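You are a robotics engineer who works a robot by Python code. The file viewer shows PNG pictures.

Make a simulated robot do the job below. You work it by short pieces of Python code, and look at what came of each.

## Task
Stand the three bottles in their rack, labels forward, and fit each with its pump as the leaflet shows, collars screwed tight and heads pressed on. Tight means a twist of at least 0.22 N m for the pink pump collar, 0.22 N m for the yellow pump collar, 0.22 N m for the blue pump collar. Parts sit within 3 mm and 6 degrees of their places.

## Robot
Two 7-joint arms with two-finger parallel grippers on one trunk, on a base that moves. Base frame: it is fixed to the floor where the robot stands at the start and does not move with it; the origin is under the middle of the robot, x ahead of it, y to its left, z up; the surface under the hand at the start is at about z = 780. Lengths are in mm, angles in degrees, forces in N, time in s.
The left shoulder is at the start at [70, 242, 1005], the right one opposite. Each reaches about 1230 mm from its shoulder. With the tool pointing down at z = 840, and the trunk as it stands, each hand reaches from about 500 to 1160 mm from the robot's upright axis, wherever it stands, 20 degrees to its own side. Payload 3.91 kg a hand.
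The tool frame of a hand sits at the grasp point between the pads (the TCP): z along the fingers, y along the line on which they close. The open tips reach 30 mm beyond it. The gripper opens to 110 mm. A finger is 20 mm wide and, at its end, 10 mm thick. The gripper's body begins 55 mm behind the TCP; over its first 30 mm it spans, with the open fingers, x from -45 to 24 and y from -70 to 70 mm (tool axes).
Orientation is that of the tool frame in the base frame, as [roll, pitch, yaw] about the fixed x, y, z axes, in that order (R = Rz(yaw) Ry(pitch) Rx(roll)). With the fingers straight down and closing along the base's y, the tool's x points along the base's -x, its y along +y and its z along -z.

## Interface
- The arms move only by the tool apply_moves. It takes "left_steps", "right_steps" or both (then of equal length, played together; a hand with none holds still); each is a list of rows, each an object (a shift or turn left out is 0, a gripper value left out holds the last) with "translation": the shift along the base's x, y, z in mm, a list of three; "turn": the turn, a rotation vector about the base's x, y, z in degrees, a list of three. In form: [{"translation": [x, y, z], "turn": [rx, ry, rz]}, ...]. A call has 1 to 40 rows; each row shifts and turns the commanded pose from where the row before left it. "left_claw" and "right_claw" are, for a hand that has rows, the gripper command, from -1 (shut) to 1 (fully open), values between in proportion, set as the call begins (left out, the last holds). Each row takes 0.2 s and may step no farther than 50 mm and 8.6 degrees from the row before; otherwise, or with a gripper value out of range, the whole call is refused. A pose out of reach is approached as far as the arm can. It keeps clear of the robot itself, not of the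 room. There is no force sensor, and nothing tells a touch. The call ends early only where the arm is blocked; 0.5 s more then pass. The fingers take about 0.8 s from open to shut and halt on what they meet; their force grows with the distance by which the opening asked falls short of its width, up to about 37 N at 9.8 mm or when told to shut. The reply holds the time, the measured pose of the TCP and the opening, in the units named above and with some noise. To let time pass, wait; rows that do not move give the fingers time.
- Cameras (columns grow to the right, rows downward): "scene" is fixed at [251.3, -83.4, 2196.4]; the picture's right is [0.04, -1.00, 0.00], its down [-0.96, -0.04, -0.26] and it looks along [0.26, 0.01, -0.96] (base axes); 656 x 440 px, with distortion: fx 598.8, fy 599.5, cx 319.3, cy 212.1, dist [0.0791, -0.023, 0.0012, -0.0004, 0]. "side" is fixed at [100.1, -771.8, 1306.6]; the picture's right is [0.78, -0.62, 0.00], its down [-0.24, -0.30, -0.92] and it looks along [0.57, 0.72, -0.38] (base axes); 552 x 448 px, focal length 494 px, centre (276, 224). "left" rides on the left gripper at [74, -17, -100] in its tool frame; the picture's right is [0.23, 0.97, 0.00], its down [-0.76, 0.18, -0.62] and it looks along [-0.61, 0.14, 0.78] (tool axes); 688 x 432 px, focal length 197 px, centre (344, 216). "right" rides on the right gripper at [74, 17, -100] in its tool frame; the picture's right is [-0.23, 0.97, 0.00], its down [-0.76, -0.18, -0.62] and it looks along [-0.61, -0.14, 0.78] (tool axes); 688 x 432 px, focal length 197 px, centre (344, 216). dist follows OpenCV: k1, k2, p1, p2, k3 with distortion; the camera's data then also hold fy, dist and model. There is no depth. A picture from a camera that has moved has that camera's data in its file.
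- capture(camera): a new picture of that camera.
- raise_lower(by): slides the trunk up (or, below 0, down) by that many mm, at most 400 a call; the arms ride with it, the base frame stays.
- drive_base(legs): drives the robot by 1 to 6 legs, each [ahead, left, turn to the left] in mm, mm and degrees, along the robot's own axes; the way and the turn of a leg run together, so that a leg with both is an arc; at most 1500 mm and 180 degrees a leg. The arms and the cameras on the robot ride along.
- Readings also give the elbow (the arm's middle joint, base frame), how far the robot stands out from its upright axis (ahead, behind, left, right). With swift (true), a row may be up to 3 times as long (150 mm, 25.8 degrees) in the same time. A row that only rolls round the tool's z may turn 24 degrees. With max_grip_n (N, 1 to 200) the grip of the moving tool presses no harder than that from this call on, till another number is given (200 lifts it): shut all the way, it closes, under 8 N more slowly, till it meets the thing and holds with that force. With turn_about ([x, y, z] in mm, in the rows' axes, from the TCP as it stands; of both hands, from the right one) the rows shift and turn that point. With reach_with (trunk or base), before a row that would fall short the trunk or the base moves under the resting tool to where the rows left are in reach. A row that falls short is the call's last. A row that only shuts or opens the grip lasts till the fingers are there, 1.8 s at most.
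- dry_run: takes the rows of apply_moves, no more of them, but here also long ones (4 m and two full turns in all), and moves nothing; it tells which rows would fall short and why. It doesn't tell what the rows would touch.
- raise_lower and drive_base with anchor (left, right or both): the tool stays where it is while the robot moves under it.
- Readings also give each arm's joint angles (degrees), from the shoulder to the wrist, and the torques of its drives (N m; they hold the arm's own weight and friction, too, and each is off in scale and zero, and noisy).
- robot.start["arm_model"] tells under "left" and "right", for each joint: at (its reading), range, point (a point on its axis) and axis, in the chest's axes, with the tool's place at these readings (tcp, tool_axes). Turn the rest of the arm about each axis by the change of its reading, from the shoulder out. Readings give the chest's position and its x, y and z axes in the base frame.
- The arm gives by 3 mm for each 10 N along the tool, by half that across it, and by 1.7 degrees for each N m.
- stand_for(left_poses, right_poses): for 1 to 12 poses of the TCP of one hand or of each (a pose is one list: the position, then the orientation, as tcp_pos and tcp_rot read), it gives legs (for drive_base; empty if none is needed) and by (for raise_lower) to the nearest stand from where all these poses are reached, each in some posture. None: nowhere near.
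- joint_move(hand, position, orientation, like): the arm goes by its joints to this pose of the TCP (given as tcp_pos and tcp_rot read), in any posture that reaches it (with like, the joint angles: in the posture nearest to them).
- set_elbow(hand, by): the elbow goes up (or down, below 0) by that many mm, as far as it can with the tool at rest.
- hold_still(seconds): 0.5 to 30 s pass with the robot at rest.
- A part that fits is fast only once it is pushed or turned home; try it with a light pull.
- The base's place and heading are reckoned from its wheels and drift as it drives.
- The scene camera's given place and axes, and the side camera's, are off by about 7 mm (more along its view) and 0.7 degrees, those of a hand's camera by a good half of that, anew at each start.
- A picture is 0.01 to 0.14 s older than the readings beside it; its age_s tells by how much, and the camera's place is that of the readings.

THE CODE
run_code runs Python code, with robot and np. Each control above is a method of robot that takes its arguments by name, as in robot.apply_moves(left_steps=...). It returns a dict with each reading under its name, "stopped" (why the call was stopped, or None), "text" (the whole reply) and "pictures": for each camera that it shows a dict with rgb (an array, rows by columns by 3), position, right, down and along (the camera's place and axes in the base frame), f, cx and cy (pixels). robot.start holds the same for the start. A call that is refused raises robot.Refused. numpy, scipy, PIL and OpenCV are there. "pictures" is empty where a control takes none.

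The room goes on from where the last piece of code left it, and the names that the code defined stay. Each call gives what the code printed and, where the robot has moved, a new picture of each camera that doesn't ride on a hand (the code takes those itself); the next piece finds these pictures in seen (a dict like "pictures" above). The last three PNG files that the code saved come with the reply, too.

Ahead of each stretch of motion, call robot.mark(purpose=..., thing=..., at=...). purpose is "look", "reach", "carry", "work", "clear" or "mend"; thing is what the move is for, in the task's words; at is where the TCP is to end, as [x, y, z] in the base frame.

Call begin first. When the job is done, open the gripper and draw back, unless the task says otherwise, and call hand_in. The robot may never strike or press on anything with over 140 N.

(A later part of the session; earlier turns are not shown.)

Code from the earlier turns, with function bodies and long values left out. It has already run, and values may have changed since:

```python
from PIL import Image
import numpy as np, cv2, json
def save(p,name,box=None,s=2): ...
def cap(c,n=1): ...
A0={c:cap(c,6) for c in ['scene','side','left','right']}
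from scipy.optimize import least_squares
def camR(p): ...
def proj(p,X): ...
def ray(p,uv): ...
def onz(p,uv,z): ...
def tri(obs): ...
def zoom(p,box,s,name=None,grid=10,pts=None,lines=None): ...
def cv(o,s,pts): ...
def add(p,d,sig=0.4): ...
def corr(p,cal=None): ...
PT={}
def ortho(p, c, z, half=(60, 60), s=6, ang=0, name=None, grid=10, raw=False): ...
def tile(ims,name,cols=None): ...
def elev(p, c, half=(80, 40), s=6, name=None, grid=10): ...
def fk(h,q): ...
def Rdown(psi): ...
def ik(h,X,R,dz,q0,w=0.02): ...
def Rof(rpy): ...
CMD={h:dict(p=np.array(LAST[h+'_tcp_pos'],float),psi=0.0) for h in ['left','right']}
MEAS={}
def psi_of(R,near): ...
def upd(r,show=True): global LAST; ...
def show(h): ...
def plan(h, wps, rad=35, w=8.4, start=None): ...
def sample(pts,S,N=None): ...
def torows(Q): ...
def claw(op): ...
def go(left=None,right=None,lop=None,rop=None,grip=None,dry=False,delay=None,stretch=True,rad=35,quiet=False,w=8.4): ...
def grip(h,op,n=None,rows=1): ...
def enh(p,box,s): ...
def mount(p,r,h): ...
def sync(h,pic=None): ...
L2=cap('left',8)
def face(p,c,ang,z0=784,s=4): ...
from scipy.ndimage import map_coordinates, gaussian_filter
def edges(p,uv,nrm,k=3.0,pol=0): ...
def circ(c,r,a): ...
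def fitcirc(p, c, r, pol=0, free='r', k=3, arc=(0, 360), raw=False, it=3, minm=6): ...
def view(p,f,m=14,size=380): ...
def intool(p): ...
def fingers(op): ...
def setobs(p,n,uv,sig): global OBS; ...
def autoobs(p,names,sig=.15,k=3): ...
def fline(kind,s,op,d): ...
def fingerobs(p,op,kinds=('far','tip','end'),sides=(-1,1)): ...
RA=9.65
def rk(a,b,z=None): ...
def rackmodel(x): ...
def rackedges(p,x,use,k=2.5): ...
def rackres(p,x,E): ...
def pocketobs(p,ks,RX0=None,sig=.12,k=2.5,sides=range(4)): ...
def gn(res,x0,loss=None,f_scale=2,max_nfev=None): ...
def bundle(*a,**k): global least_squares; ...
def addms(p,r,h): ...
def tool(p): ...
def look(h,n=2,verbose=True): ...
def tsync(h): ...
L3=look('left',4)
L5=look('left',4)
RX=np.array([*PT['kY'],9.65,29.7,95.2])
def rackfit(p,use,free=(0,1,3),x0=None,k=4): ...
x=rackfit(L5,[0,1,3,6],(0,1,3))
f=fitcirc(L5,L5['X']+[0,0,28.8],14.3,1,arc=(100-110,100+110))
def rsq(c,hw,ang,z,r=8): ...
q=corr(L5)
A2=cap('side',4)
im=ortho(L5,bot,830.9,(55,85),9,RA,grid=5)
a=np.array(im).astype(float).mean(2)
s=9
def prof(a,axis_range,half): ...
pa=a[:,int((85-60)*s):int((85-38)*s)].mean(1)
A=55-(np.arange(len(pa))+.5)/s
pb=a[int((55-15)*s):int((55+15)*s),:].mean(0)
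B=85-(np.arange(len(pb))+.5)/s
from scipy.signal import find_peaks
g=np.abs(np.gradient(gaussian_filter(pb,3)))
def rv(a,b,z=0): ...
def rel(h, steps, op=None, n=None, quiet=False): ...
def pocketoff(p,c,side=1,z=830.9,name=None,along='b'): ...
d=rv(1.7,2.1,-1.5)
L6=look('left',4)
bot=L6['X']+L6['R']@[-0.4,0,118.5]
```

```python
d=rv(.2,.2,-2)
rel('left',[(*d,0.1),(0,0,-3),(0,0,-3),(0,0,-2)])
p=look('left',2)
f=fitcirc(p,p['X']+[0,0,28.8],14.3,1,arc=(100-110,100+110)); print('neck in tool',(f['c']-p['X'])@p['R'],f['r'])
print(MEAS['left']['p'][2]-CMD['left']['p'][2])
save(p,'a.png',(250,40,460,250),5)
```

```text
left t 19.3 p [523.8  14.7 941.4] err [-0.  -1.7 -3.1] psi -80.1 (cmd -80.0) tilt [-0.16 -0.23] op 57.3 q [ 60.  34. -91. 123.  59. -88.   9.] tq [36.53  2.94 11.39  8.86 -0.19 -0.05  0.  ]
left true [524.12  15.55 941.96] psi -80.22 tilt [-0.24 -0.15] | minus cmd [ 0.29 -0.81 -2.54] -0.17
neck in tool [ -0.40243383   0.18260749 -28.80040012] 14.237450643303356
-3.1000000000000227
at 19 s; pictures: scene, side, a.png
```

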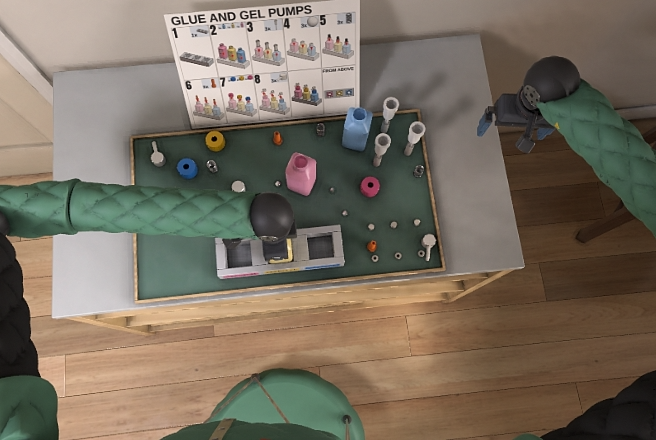

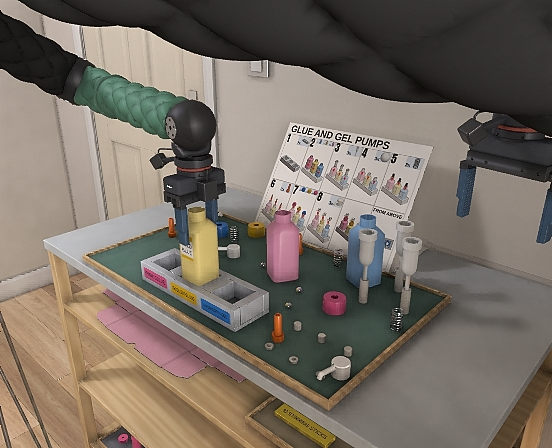

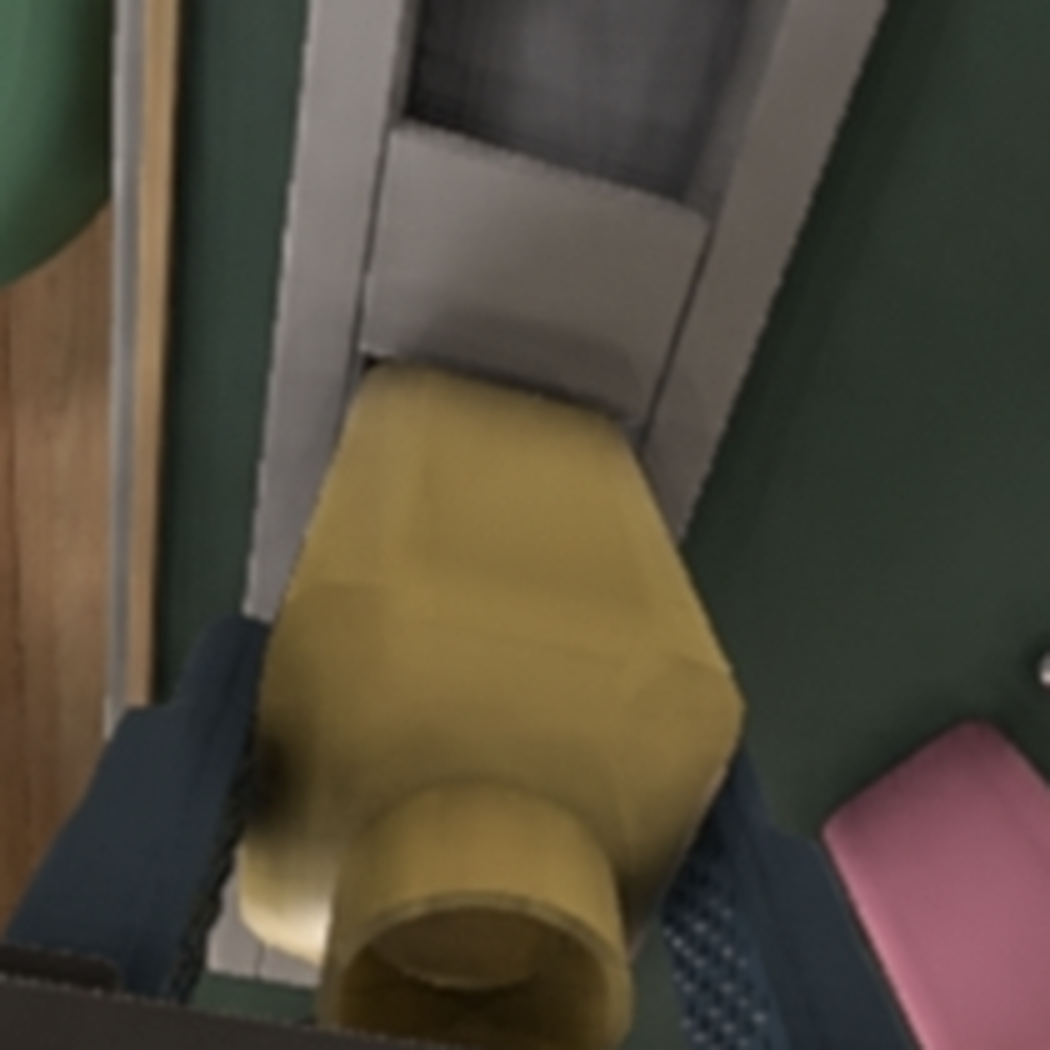

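```python
rel('left',[(0,0,-5),(0,0,-8),(0,0,-8),(0,0,-5),(0,0,-3)])
p=look('left',2)
f=fitcirc(p,p['X']+[0,0,28.8],14.3,1,arc=(100-110,100+110)); print('neck in tool',(f['c']-p['X'])@p['R'],f['r'],f['c'])
```

```text
left t 20.6 p [524.5  16.  914.3] err [ 0.7 -0.4 -1.2] psi -80.2 (cmd -80.0) tilt [-0.23 -0.45] op 57.3 q [ 58.  34. -92. 121.  57. -86.   8.] tq [34.87  4.33  9.63  8.12 -0.32 -0.56  0.09]
left true [523.36  15.1  914.8 ] psi -80.19 tilt [-0.12 -0.53] | minus cmd [-0.47 -1.26 -0.7 ] -0.14
neck in tool [ -0.36706601   0.15445349 -28.79862916] 14.271872939095 [523.63863407  15.03222817 943.5964473 ]
at 21 s; pictures: scene, side
```

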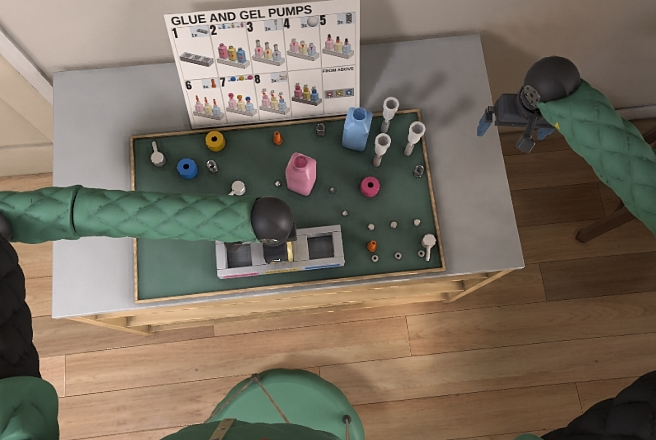

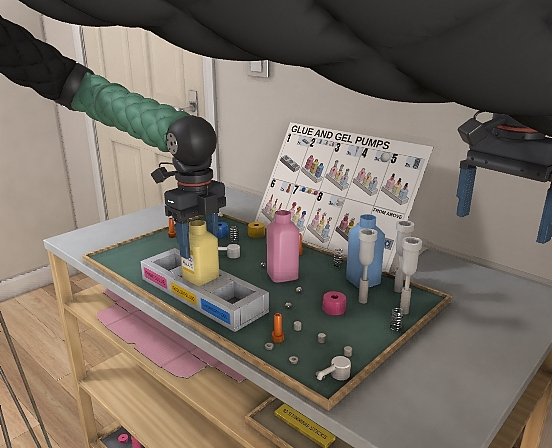

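```python
rel('left',[(0,0,-2.5)])
robot.mark(purpose="clear",thing="yellow bottle",at=[523,15,985])
grip('left',80)
p=look('left',3)
f=fitcirc(p,[523.5,15,943],14.27,1,free='z',arc=(100-110,100+110)); print('neck',f['c'],(f['c']-p['X'])@p['R'])
tile([ortho(q,PT['nP'],z,(45,45),8,68,grid=5) for q,z in [(L6,787),(L6,902),(A0['scene'],902),(A0['scene'],787)]],'a.png',2)
```

```text
left t 21.2 p [523.3  16.2 914.6] err [-0.5 -0.2  1.6] psi -80.3 (cmd -80.0) tilt [-0.05 -0.31] op 57.3 q [ 58.  34. -92. 121.  57. -86.   8.] tq [33.46  4.94  8.1   7.28  0.01 -0.62  0.03]
left t 22.0 p [524.1  17.5 912. ] err [ 0.3  1.1 -1. ] psi -80.3 (cmd -80.0) tilt [-0.06 -0.21] op 80.4 q [ 58.  34. -92. 121.  57. -86.   8.] tq [36.17  2.4  10.77  9.66 -0.28  0.22 -0.03]
left true [523.66  16.25 911.68] psi -80.22 tilt [-0.1  -0.26] | minus cmd [-0.17 -0.11 -1.32] -0.17
neck [524.3443386   12.74014495 941.11894272] [ -3.70159703   0.00277556 -29.42819649]
at 22 s; pictures: scene, side, a.png
```

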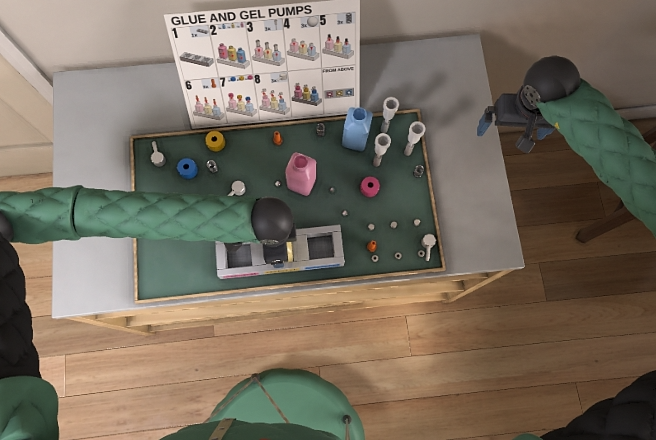

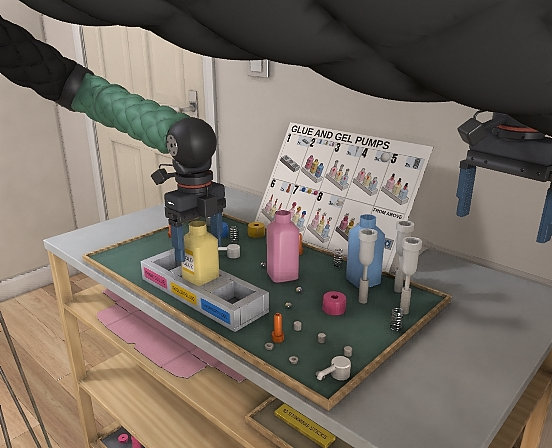

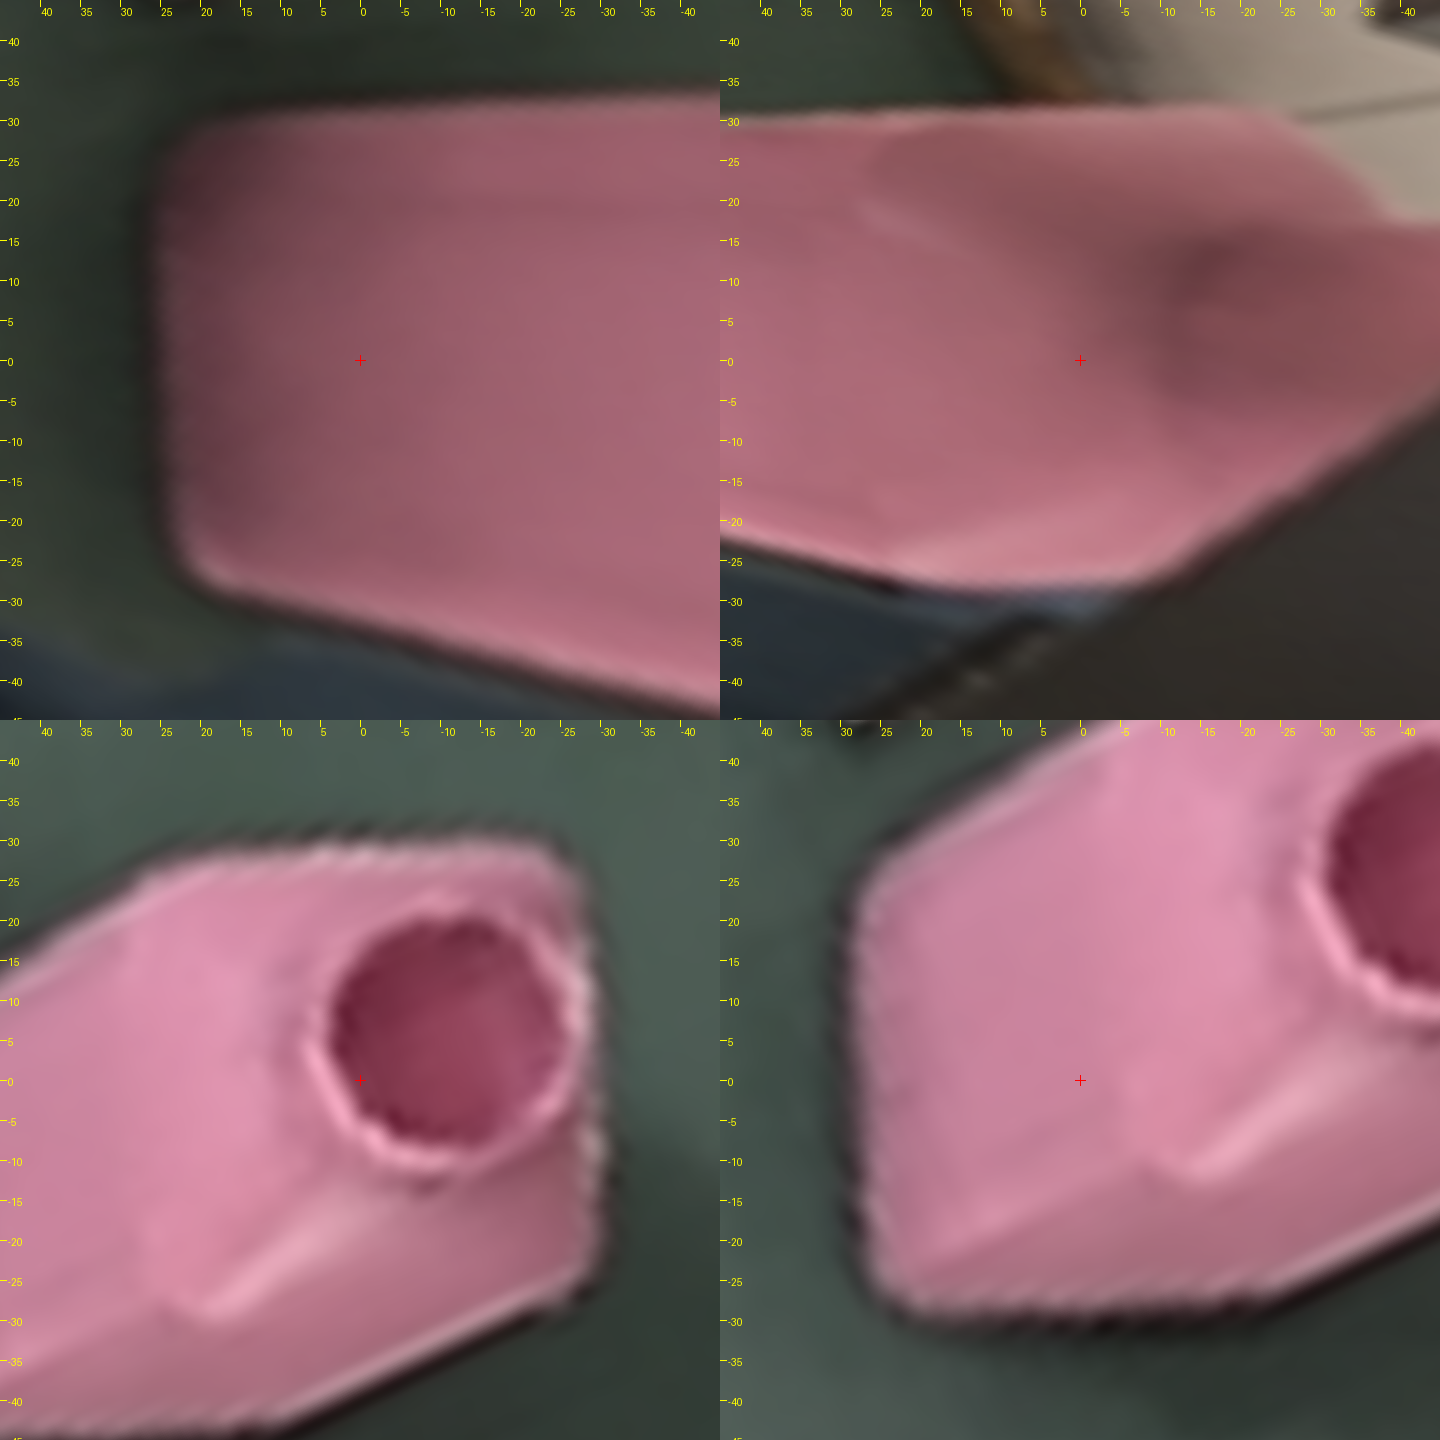

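```python
c=CMD['left']['p'].copy(); x,y=PT['nP'][:2]
# commanded and reached differ by about a millimetre; aim at the measured place
robot.mark(purpose="reach",thing="pink bottle",at=[x,y,906])
go(left=[(c[0],c[1],998,CMD['left']['psi'],35),(x,y,995,-109.5,45),(x,y,945,-109.5,30,5),(x,y,906,-109.5,20)],rad=25)
L7=look('left',3)
f=fitcirc(L7,PT['nP'],14.3,1,arc=(70-110,70+110)); print(f['c'],f['r'],(f['c']-L7['X'])@L7['R'])
save(L7,'a.png',None,2)
```

```text
left t 24.6 p [702.4 -22.8 903.6] err [ 0.7  0.8 -2.4] psi -109.6 (cmd -109.5) tilt [-0.13 -0.06] op 80.4 q [ 66.  26. -92.  98.  66. -80. -35.] tq [44.82  0.97 13.14  7.63 -0.3   0.37  0.02]
left true [702.9  -22.67 905.05] psi -109.51 tilt [-0.27 -0.08] | minus cmd [ 1.19  0.98 -0.95] -0.01
[703.95471885 -24.18891687 935.59525606] 14.437281880551375 [ -1.16997099   1.38589788 -30.54870263]
at 25 s; pictures: scene, side, a.png
```

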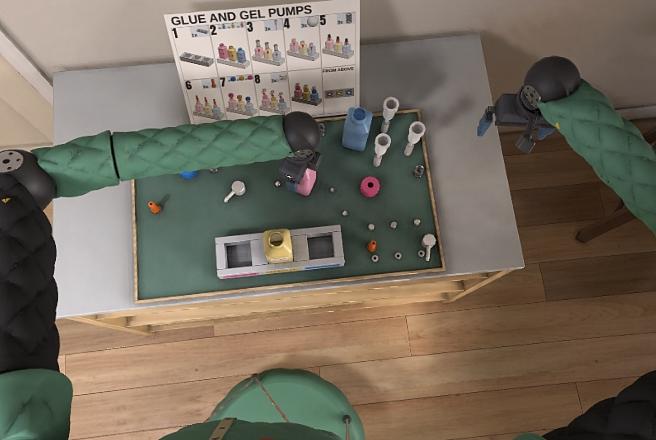

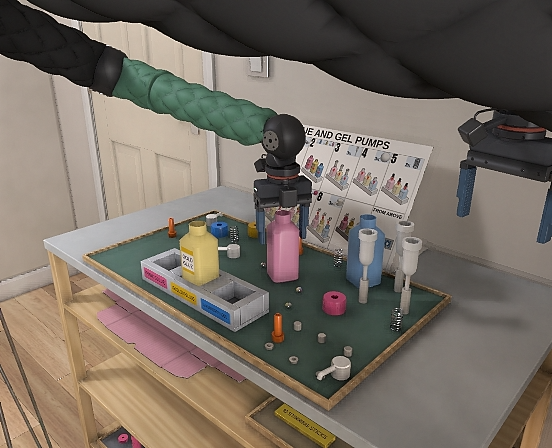

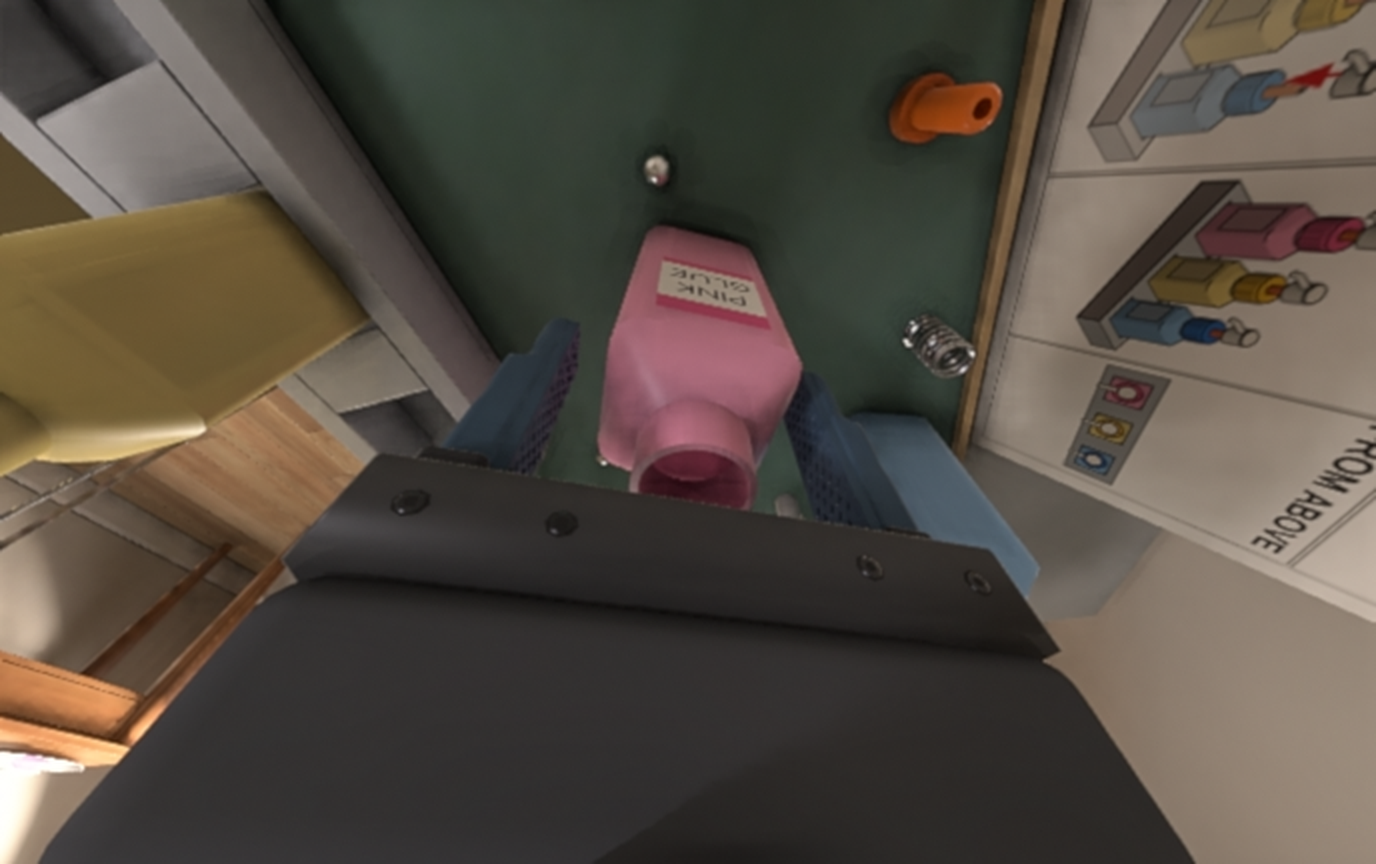

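```python
L7=look('left',8)
BLc=np.array([826.2,259.2,783]);BRc=np.array([896.5,-157.6,783]);TLc=np.array([977.9,284.1,1040])
def leaf(p,u0,u1,v0,v1,s=6):
    ex=(BRc-BLc)/np.linalg.norm(BRc-BLc); ey=(TLc-BLc); ey=ey-ex*(ey@ex); ey/=np.linalg.norm(ey)
    V,U=np.meshgrid(np.arange(v1,v0,-1/s),np.arange(u0,u1,1/s),indexing='ij')
    uv=(proj(corr(p),BLc+U.ravel()[:,None]*ex+V.ravel()[:,None]*ey)-.5).astype(np.float32)
    im=cv2.remap(p['rgb'],uv[:,0].reshape(U.shape),uv[:,1].reshape(U.shape),cv2.INTER_CUBIC).astype(float)
    return Image.fromarray(np.clip(im*240/np.percentile(im,90),0,255).astype(np.uint8))
leaf(L7,170,430,10,130,6).save('a.png')
tile([leaf(L2,0,430,0,140,3.6),leaf(L3,0,430,0,140,3.6)],'b.png',1)
grip('left',0,22)
L8=look('left',3)
f=fitcirc(L8,L8['X']+[0,0,30],14.3,1,arc=(70-110,70+110)); print(f['c'],f['r'],(f['c']-L8['X'])@L8['R'])
```

```text
left true [702.9  -22.67 905.05] psi -109.51 tilt [-0.27 -0.08] | minus cmd [ 1.19  0.98 -0.95] -0.01
left t 26.0 p [702.3 -22.4 903.6] err [ 0.6  1.2 -2.4] psi -109.6 (cmd -109.5) tilt [0.16 0.15] op 57.4 q [ 66.  26. -92.  98.  66. -80. -35.] tq [44.33  0.43 12.97  7.74 -0.23  0.42 -0.07]
left true [701.53 -23.64 904.36] psi -109.48 tilt [-0.04  0.11] | minus cmd [-0.17  0.   -1.64] 0.02
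[700.92963939 -25.30122553 934.36450729] 14.491605605542777 [ -1.72145188  -0.05503843 -30.00263047]
at 26 s; pictures: scene, side, a.png, b.png
```

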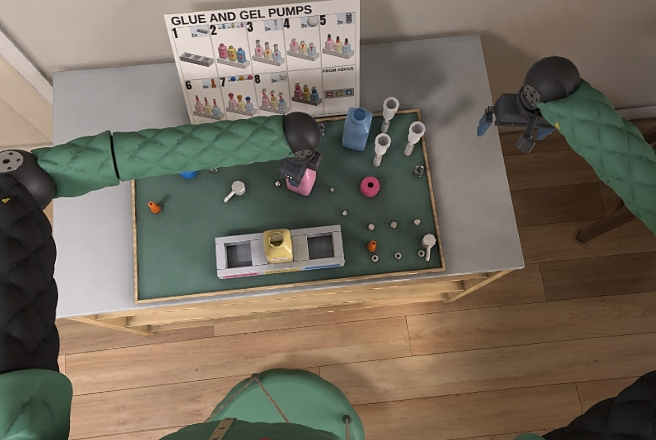

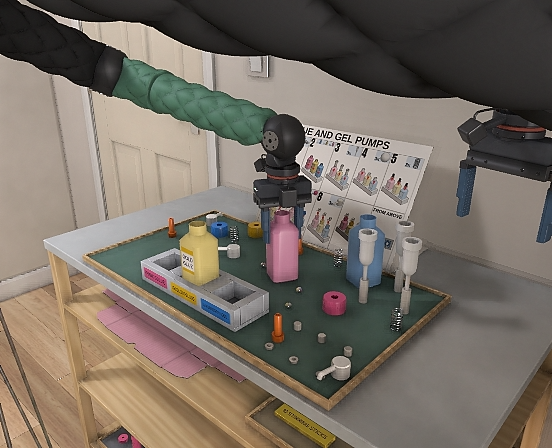

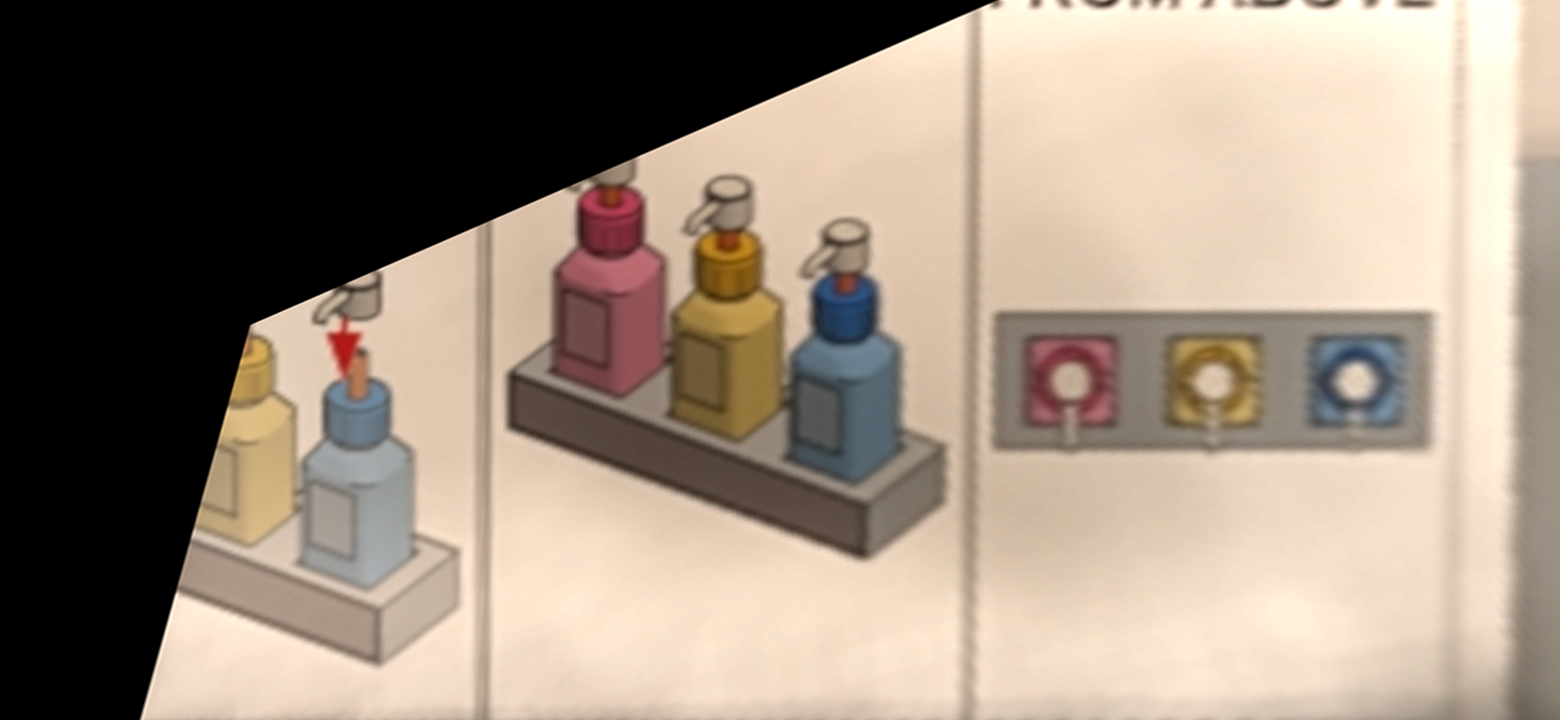

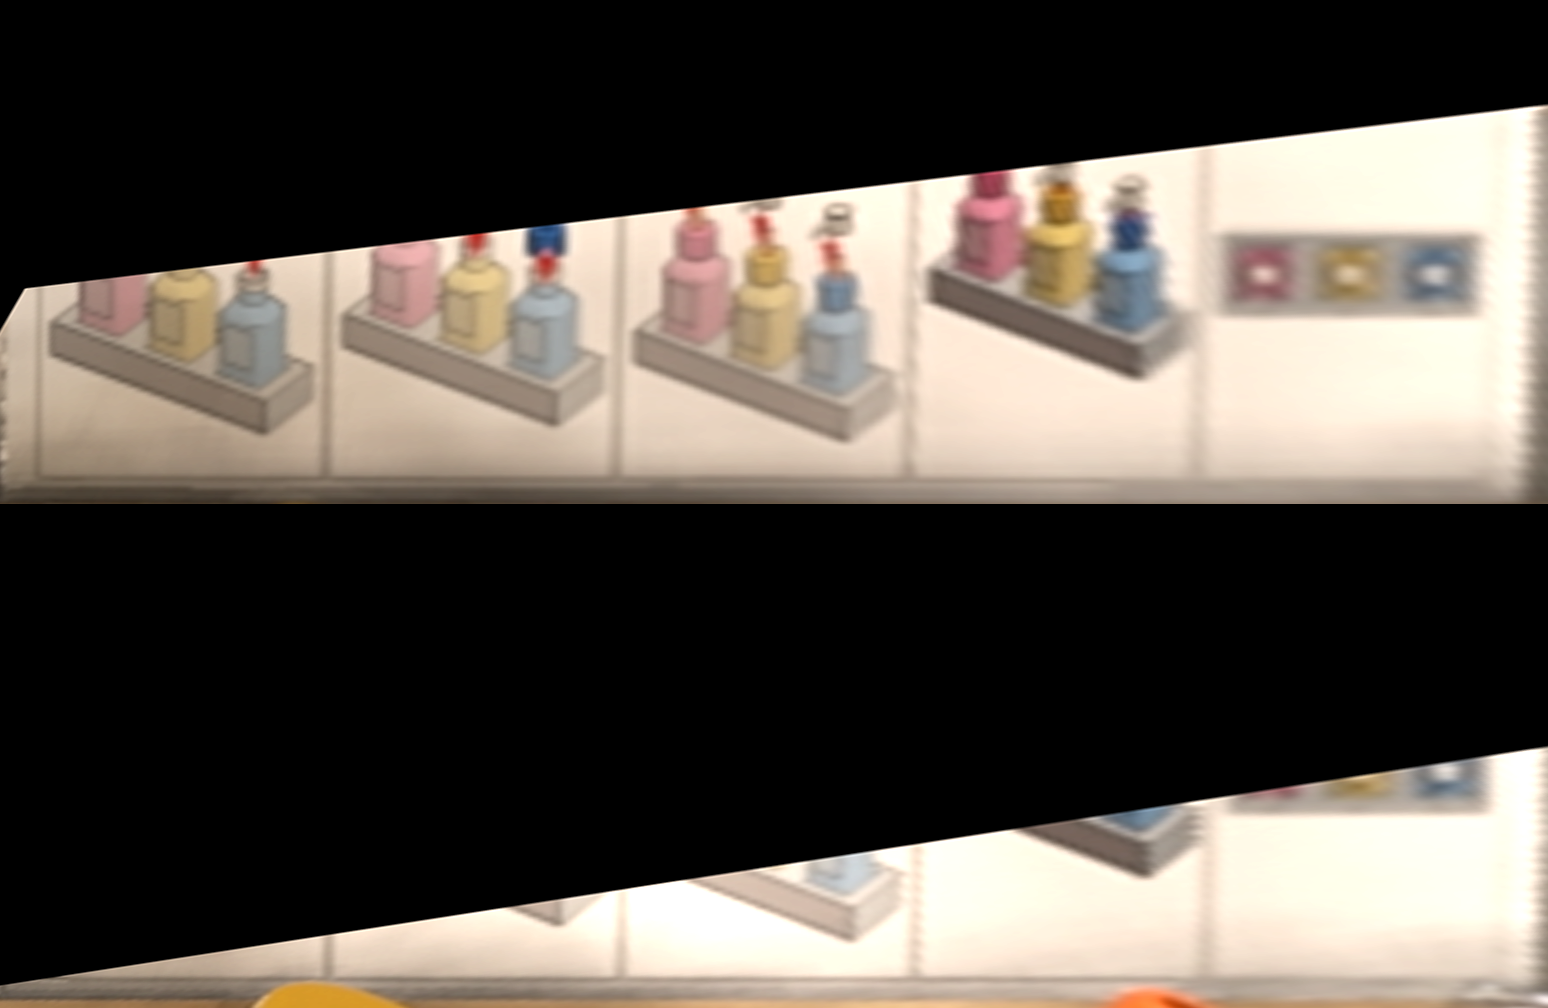

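```python
c=CMD['left']['p'].copy(); x,y=PT['kP'][:2]+[0.5,0.8]
robot.mark(purpose="carry",thing="pink bottle",at=[x,y,912])
go(left=[(c[0],c[1],972,-109.5,30),(625,112,975,-12,45,50),(x+8,y+2,970,RA,35,12),(x,y,954,RA,15)],rad=25)
L9=look('left',4)
f=fitcirc(L9,L9['X']+[0,0,31],14.27,1,free='z',arc=(190-110,190+110)); print((f['c']-L9['X'])@L9['R'])
bot=L9['X']+L9['R']@[-0.5,0,116.2]; print(bot)
ortho(L9,bot,830.9,(70,70),10,RA,'a.png',5)
```

```text
left t 30.3 p [505.5 107.9 950.5] err [-1.4 -0.6 -3.5] psi 9.7 (cmd 9.7) tilt [ 0.02 -0.1 ] op 57.7 q [ 49.  45. -79. 129.  56. -93.  90.] tq [31.02  6.95  9.84  9.69 -0.08  0.34 -0.05]
left true [507.25 108.35 950.53] psi 9.58 tilt [-0.02 -0.08] | minus cmd [ 0.3  -0.15 -3.47] -0.07
[  2.5948212   -2.31231128 -33.27587795]
[507.6954588  108.26285746 834.33009692]
at 30 s; pictures: scene, side, a.png
```

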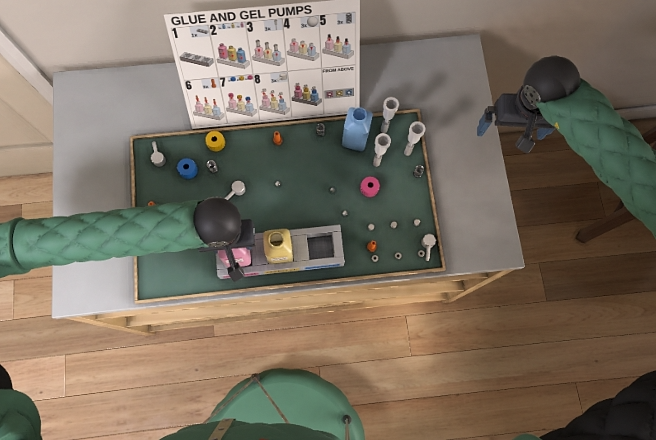

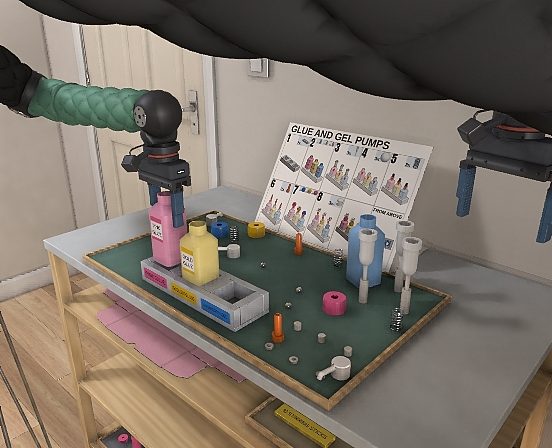

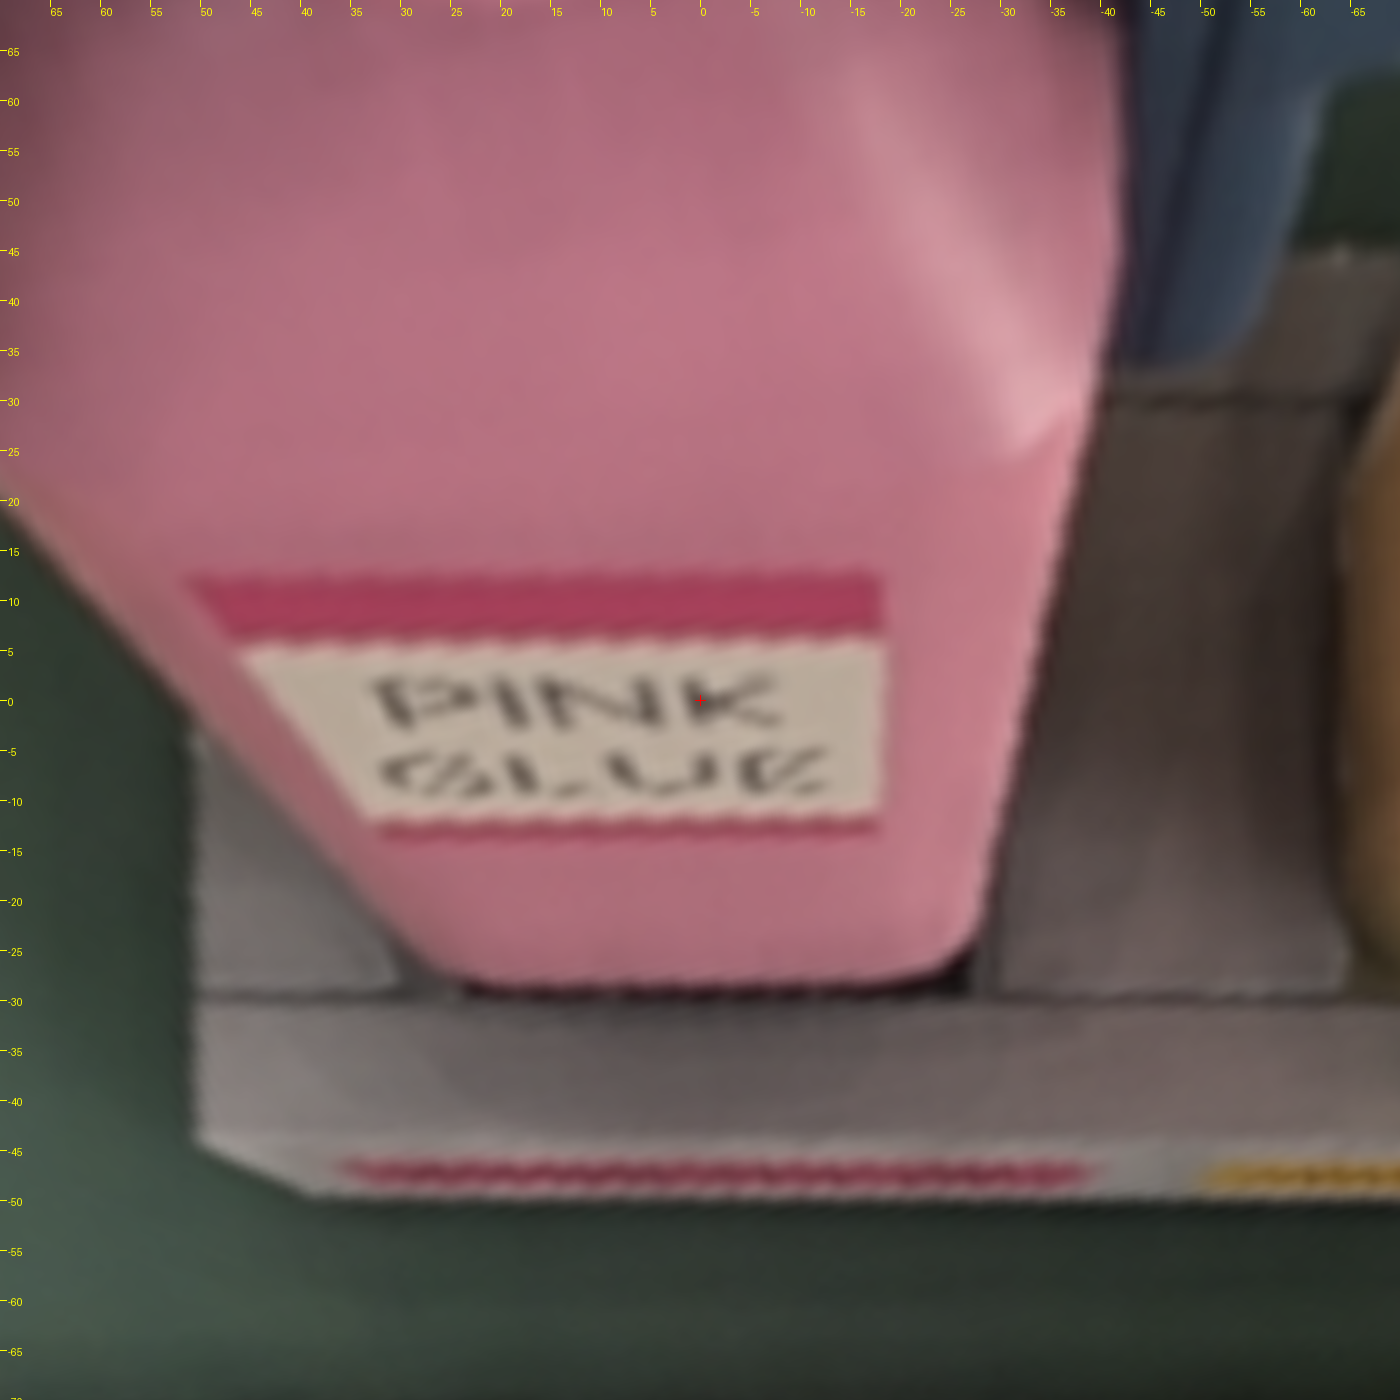

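```python
f0=fitcirc(L9,L9['X']+L9['R']@[-0.55,0,-31.1],14.27,1,free='',k=1.5,arc=(190-100,190+100)); print((f0['c']-L9['X'])@L9['R'])
tile([zoom(L8,(290,100,410,270),6),zoom(L9,(290,100,410,270),6,lines=[f0['line'],f['line']])],'a.png')
```

```text
[ -0.59149878  -0.30745504 -31.09961085]
at 30 s; pictures: a.png
```

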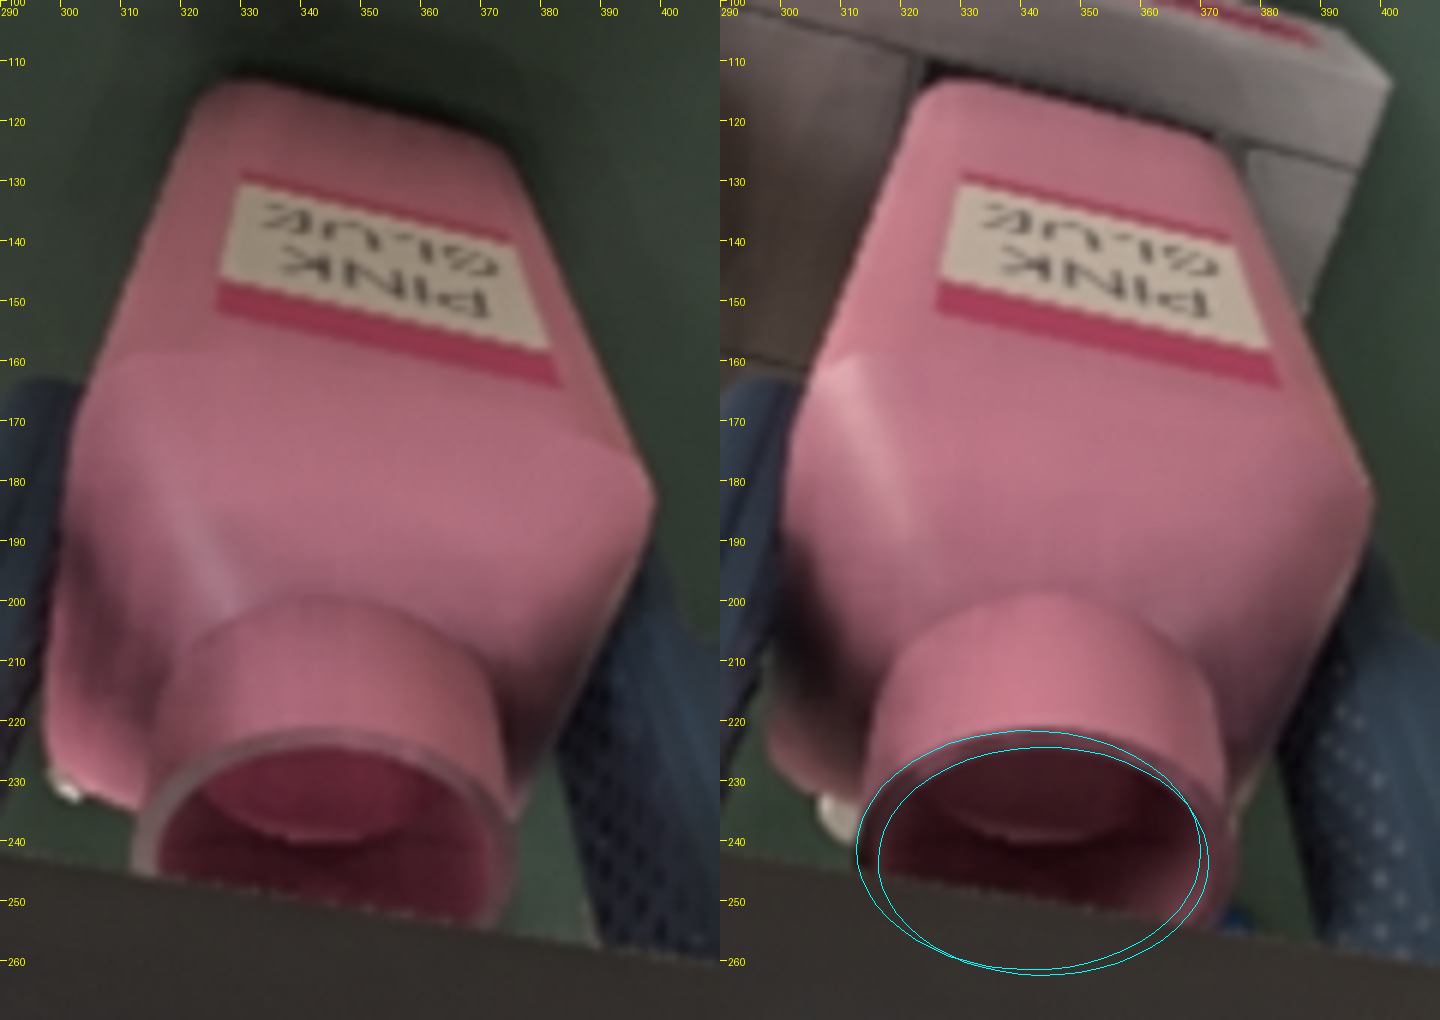

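```python
def zerr(h):
    p=look(h,1,False); return (MEAS[h]['p'][2]+p['X'][2])/2
rel('left',[(0,0,-2),(0,0,-3),(0,0,-3),(0,0,-3)])
z=zerr('left'); print(z)
if z<943:
    rel('left',[(0,0,-5),(0,0,-8),(0,0,-8),(0,0,-5),(0,0,-3),(0,0,-1.5)])
    z=zerr('left'); print(z)
    if z<914:
        robot.mark(purpose="clear",thing="pink bottle",at=[507,108,990])
        grip('left',72)
        p=look('left',3); save(p,'a.png',None,2)
```

```text
left t 31.5 p [508.3 108.8 943.4] err [1.4 0.3 0.4] psi 9.3 (cmd 9.7) tilt [ 0.16 -0.38] op 57.7 q [ 48.  45. -79. 128.  55. -92.  89.] tq [29.82  9.12  9.8   9.45 -0.18 -0.26 -0.04]
942.5534144680763
left t 33.0 p [507.3 109.9 913.6] err [0.4 1.4 1.1] psi 9.4 (cmd 9.7) tilt [ 0.18 -0.48] op 57.7 q [ 47.  45. -81. 126.  52. -89.  88.] tq [27.67  9.34  8.67  8.84 -0.4  -0.44 -0.02]
912.6112268163465
left t 33.6 p [507.4 110.4 909.9] err [ 0.5  1.9 -2.6] psi 9.8 (cmd 9.7) tilt [-0.08 -0.12] op 72.4 q [ 47.  45. -81. 126.  52. -90.  89.] tq [29.95  7.62  9.65 10.2  -0.31  0.36  0.  ]
left true [508.24 111.04 911.5 ] psi 9.77 tilt [-0.03  0.07] | minus cmd [ 1.29  2.55 -1.  ] 0.12
at 34 s; pictures: scene, side, a.png
```

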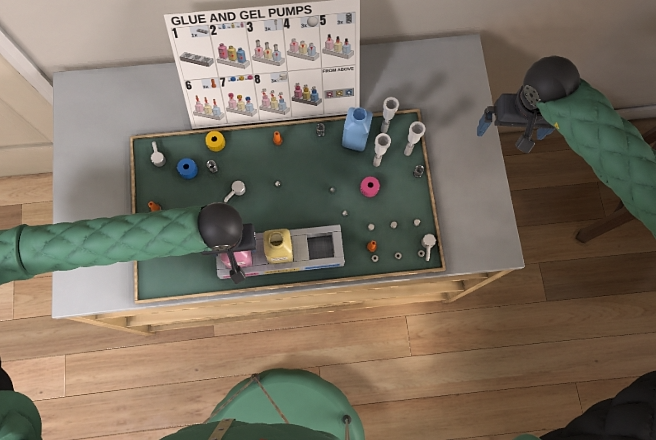

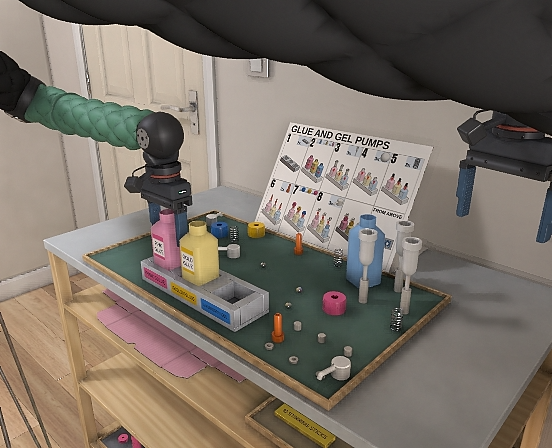

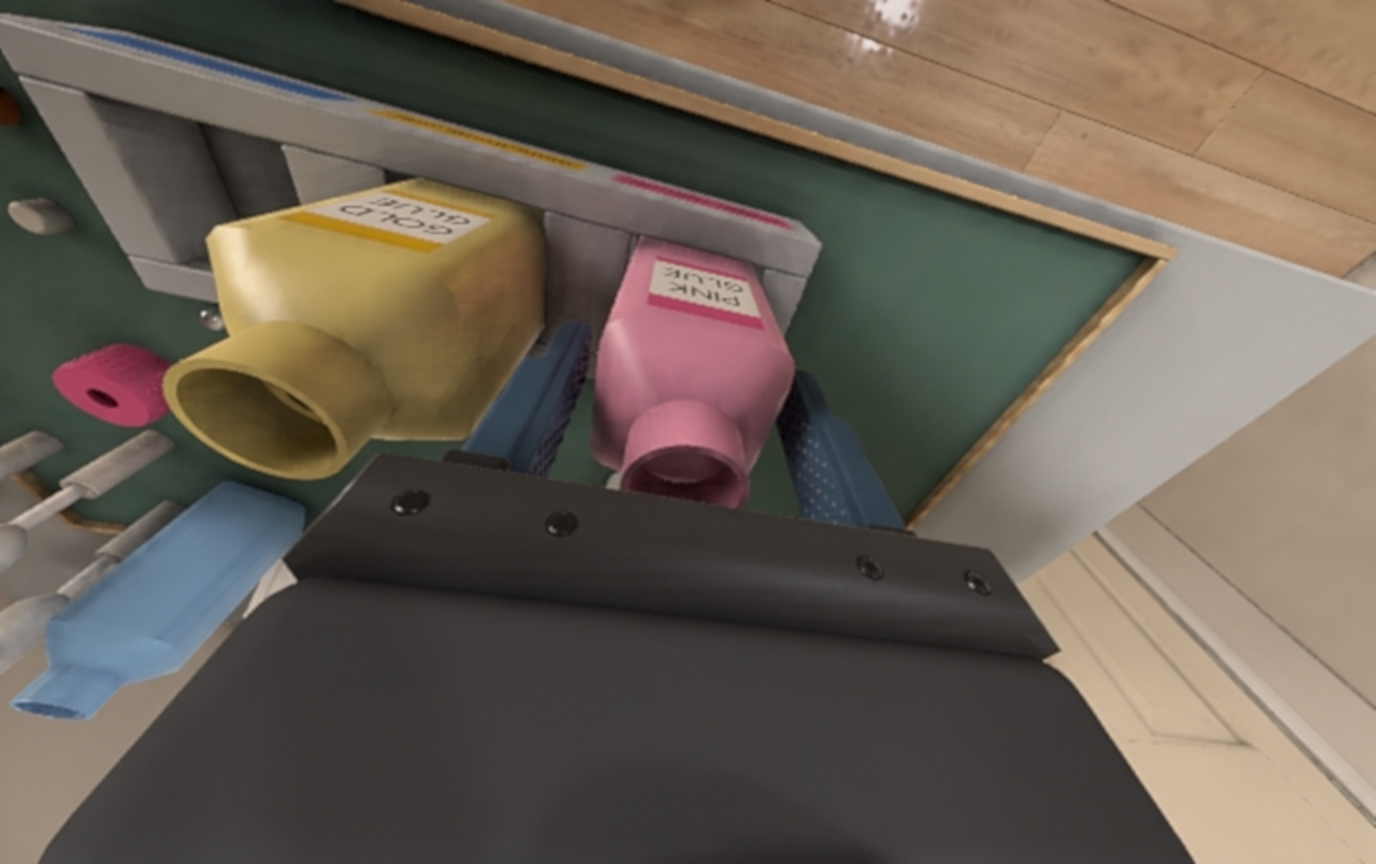

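```python
CMD['right']['p']=np.array([756.2,-451.3,1061.5])
c=CMD['left']['p'].copy(); x,y=PT['nB'][:2]
robot.mark(purpose="reach",thing="blue bottle",at=[x,y,906])
go(left=[(c[0],c[1],1010,RA,35),(640,330,1040,-20,45)],right=[(x-5,y-25,1035,-9,45),(x,y,990,-10,25)],rop=78,rad=30)
R1=look('right',4); save(R1,'a.png',None,2.2)
L10=look('left',4)
A3={c:cap(c,4) for c in ['scene','side']}
```

```text
left t 36.8 p [ 642.4  329.2 1039.4] err [ 2.4 -0.8 -0.6] psi -19.9 (cmd -20.0) tilt [-0.03 -0.09] op 72.4 q [ 59.  63. -73. 119.  73. -87.  34.] tq [31.11 11.4  13.21  5.88 -0.27  0.31 -0.07]
right t 36.8 p [ 821.7 -148.5  992.6] err [-1.1  0.4  2.6] psi -10.0 (cmd -10.0) tilt [0.02 0.1 ] op 77.8 q [  68.   36.  -81.   92. -108.   85. -115.] tq [49.37  5.62 16.98  3.96  0.14  0.03 -0.05]
right true [ 822.75 -147.11  990.26] psi -10.07 tilt [0.07 0.05] | minus cmd [-0.01  1.83  0.26] -0.07
left true [ 642.41  330.23 1038.59] psi -19.86 tilt [-0.09 -0.04] | minus cmd [ 2.41  0.23 -1.41] 0.14
at 37 s; pictures: scene, side, a.png
```

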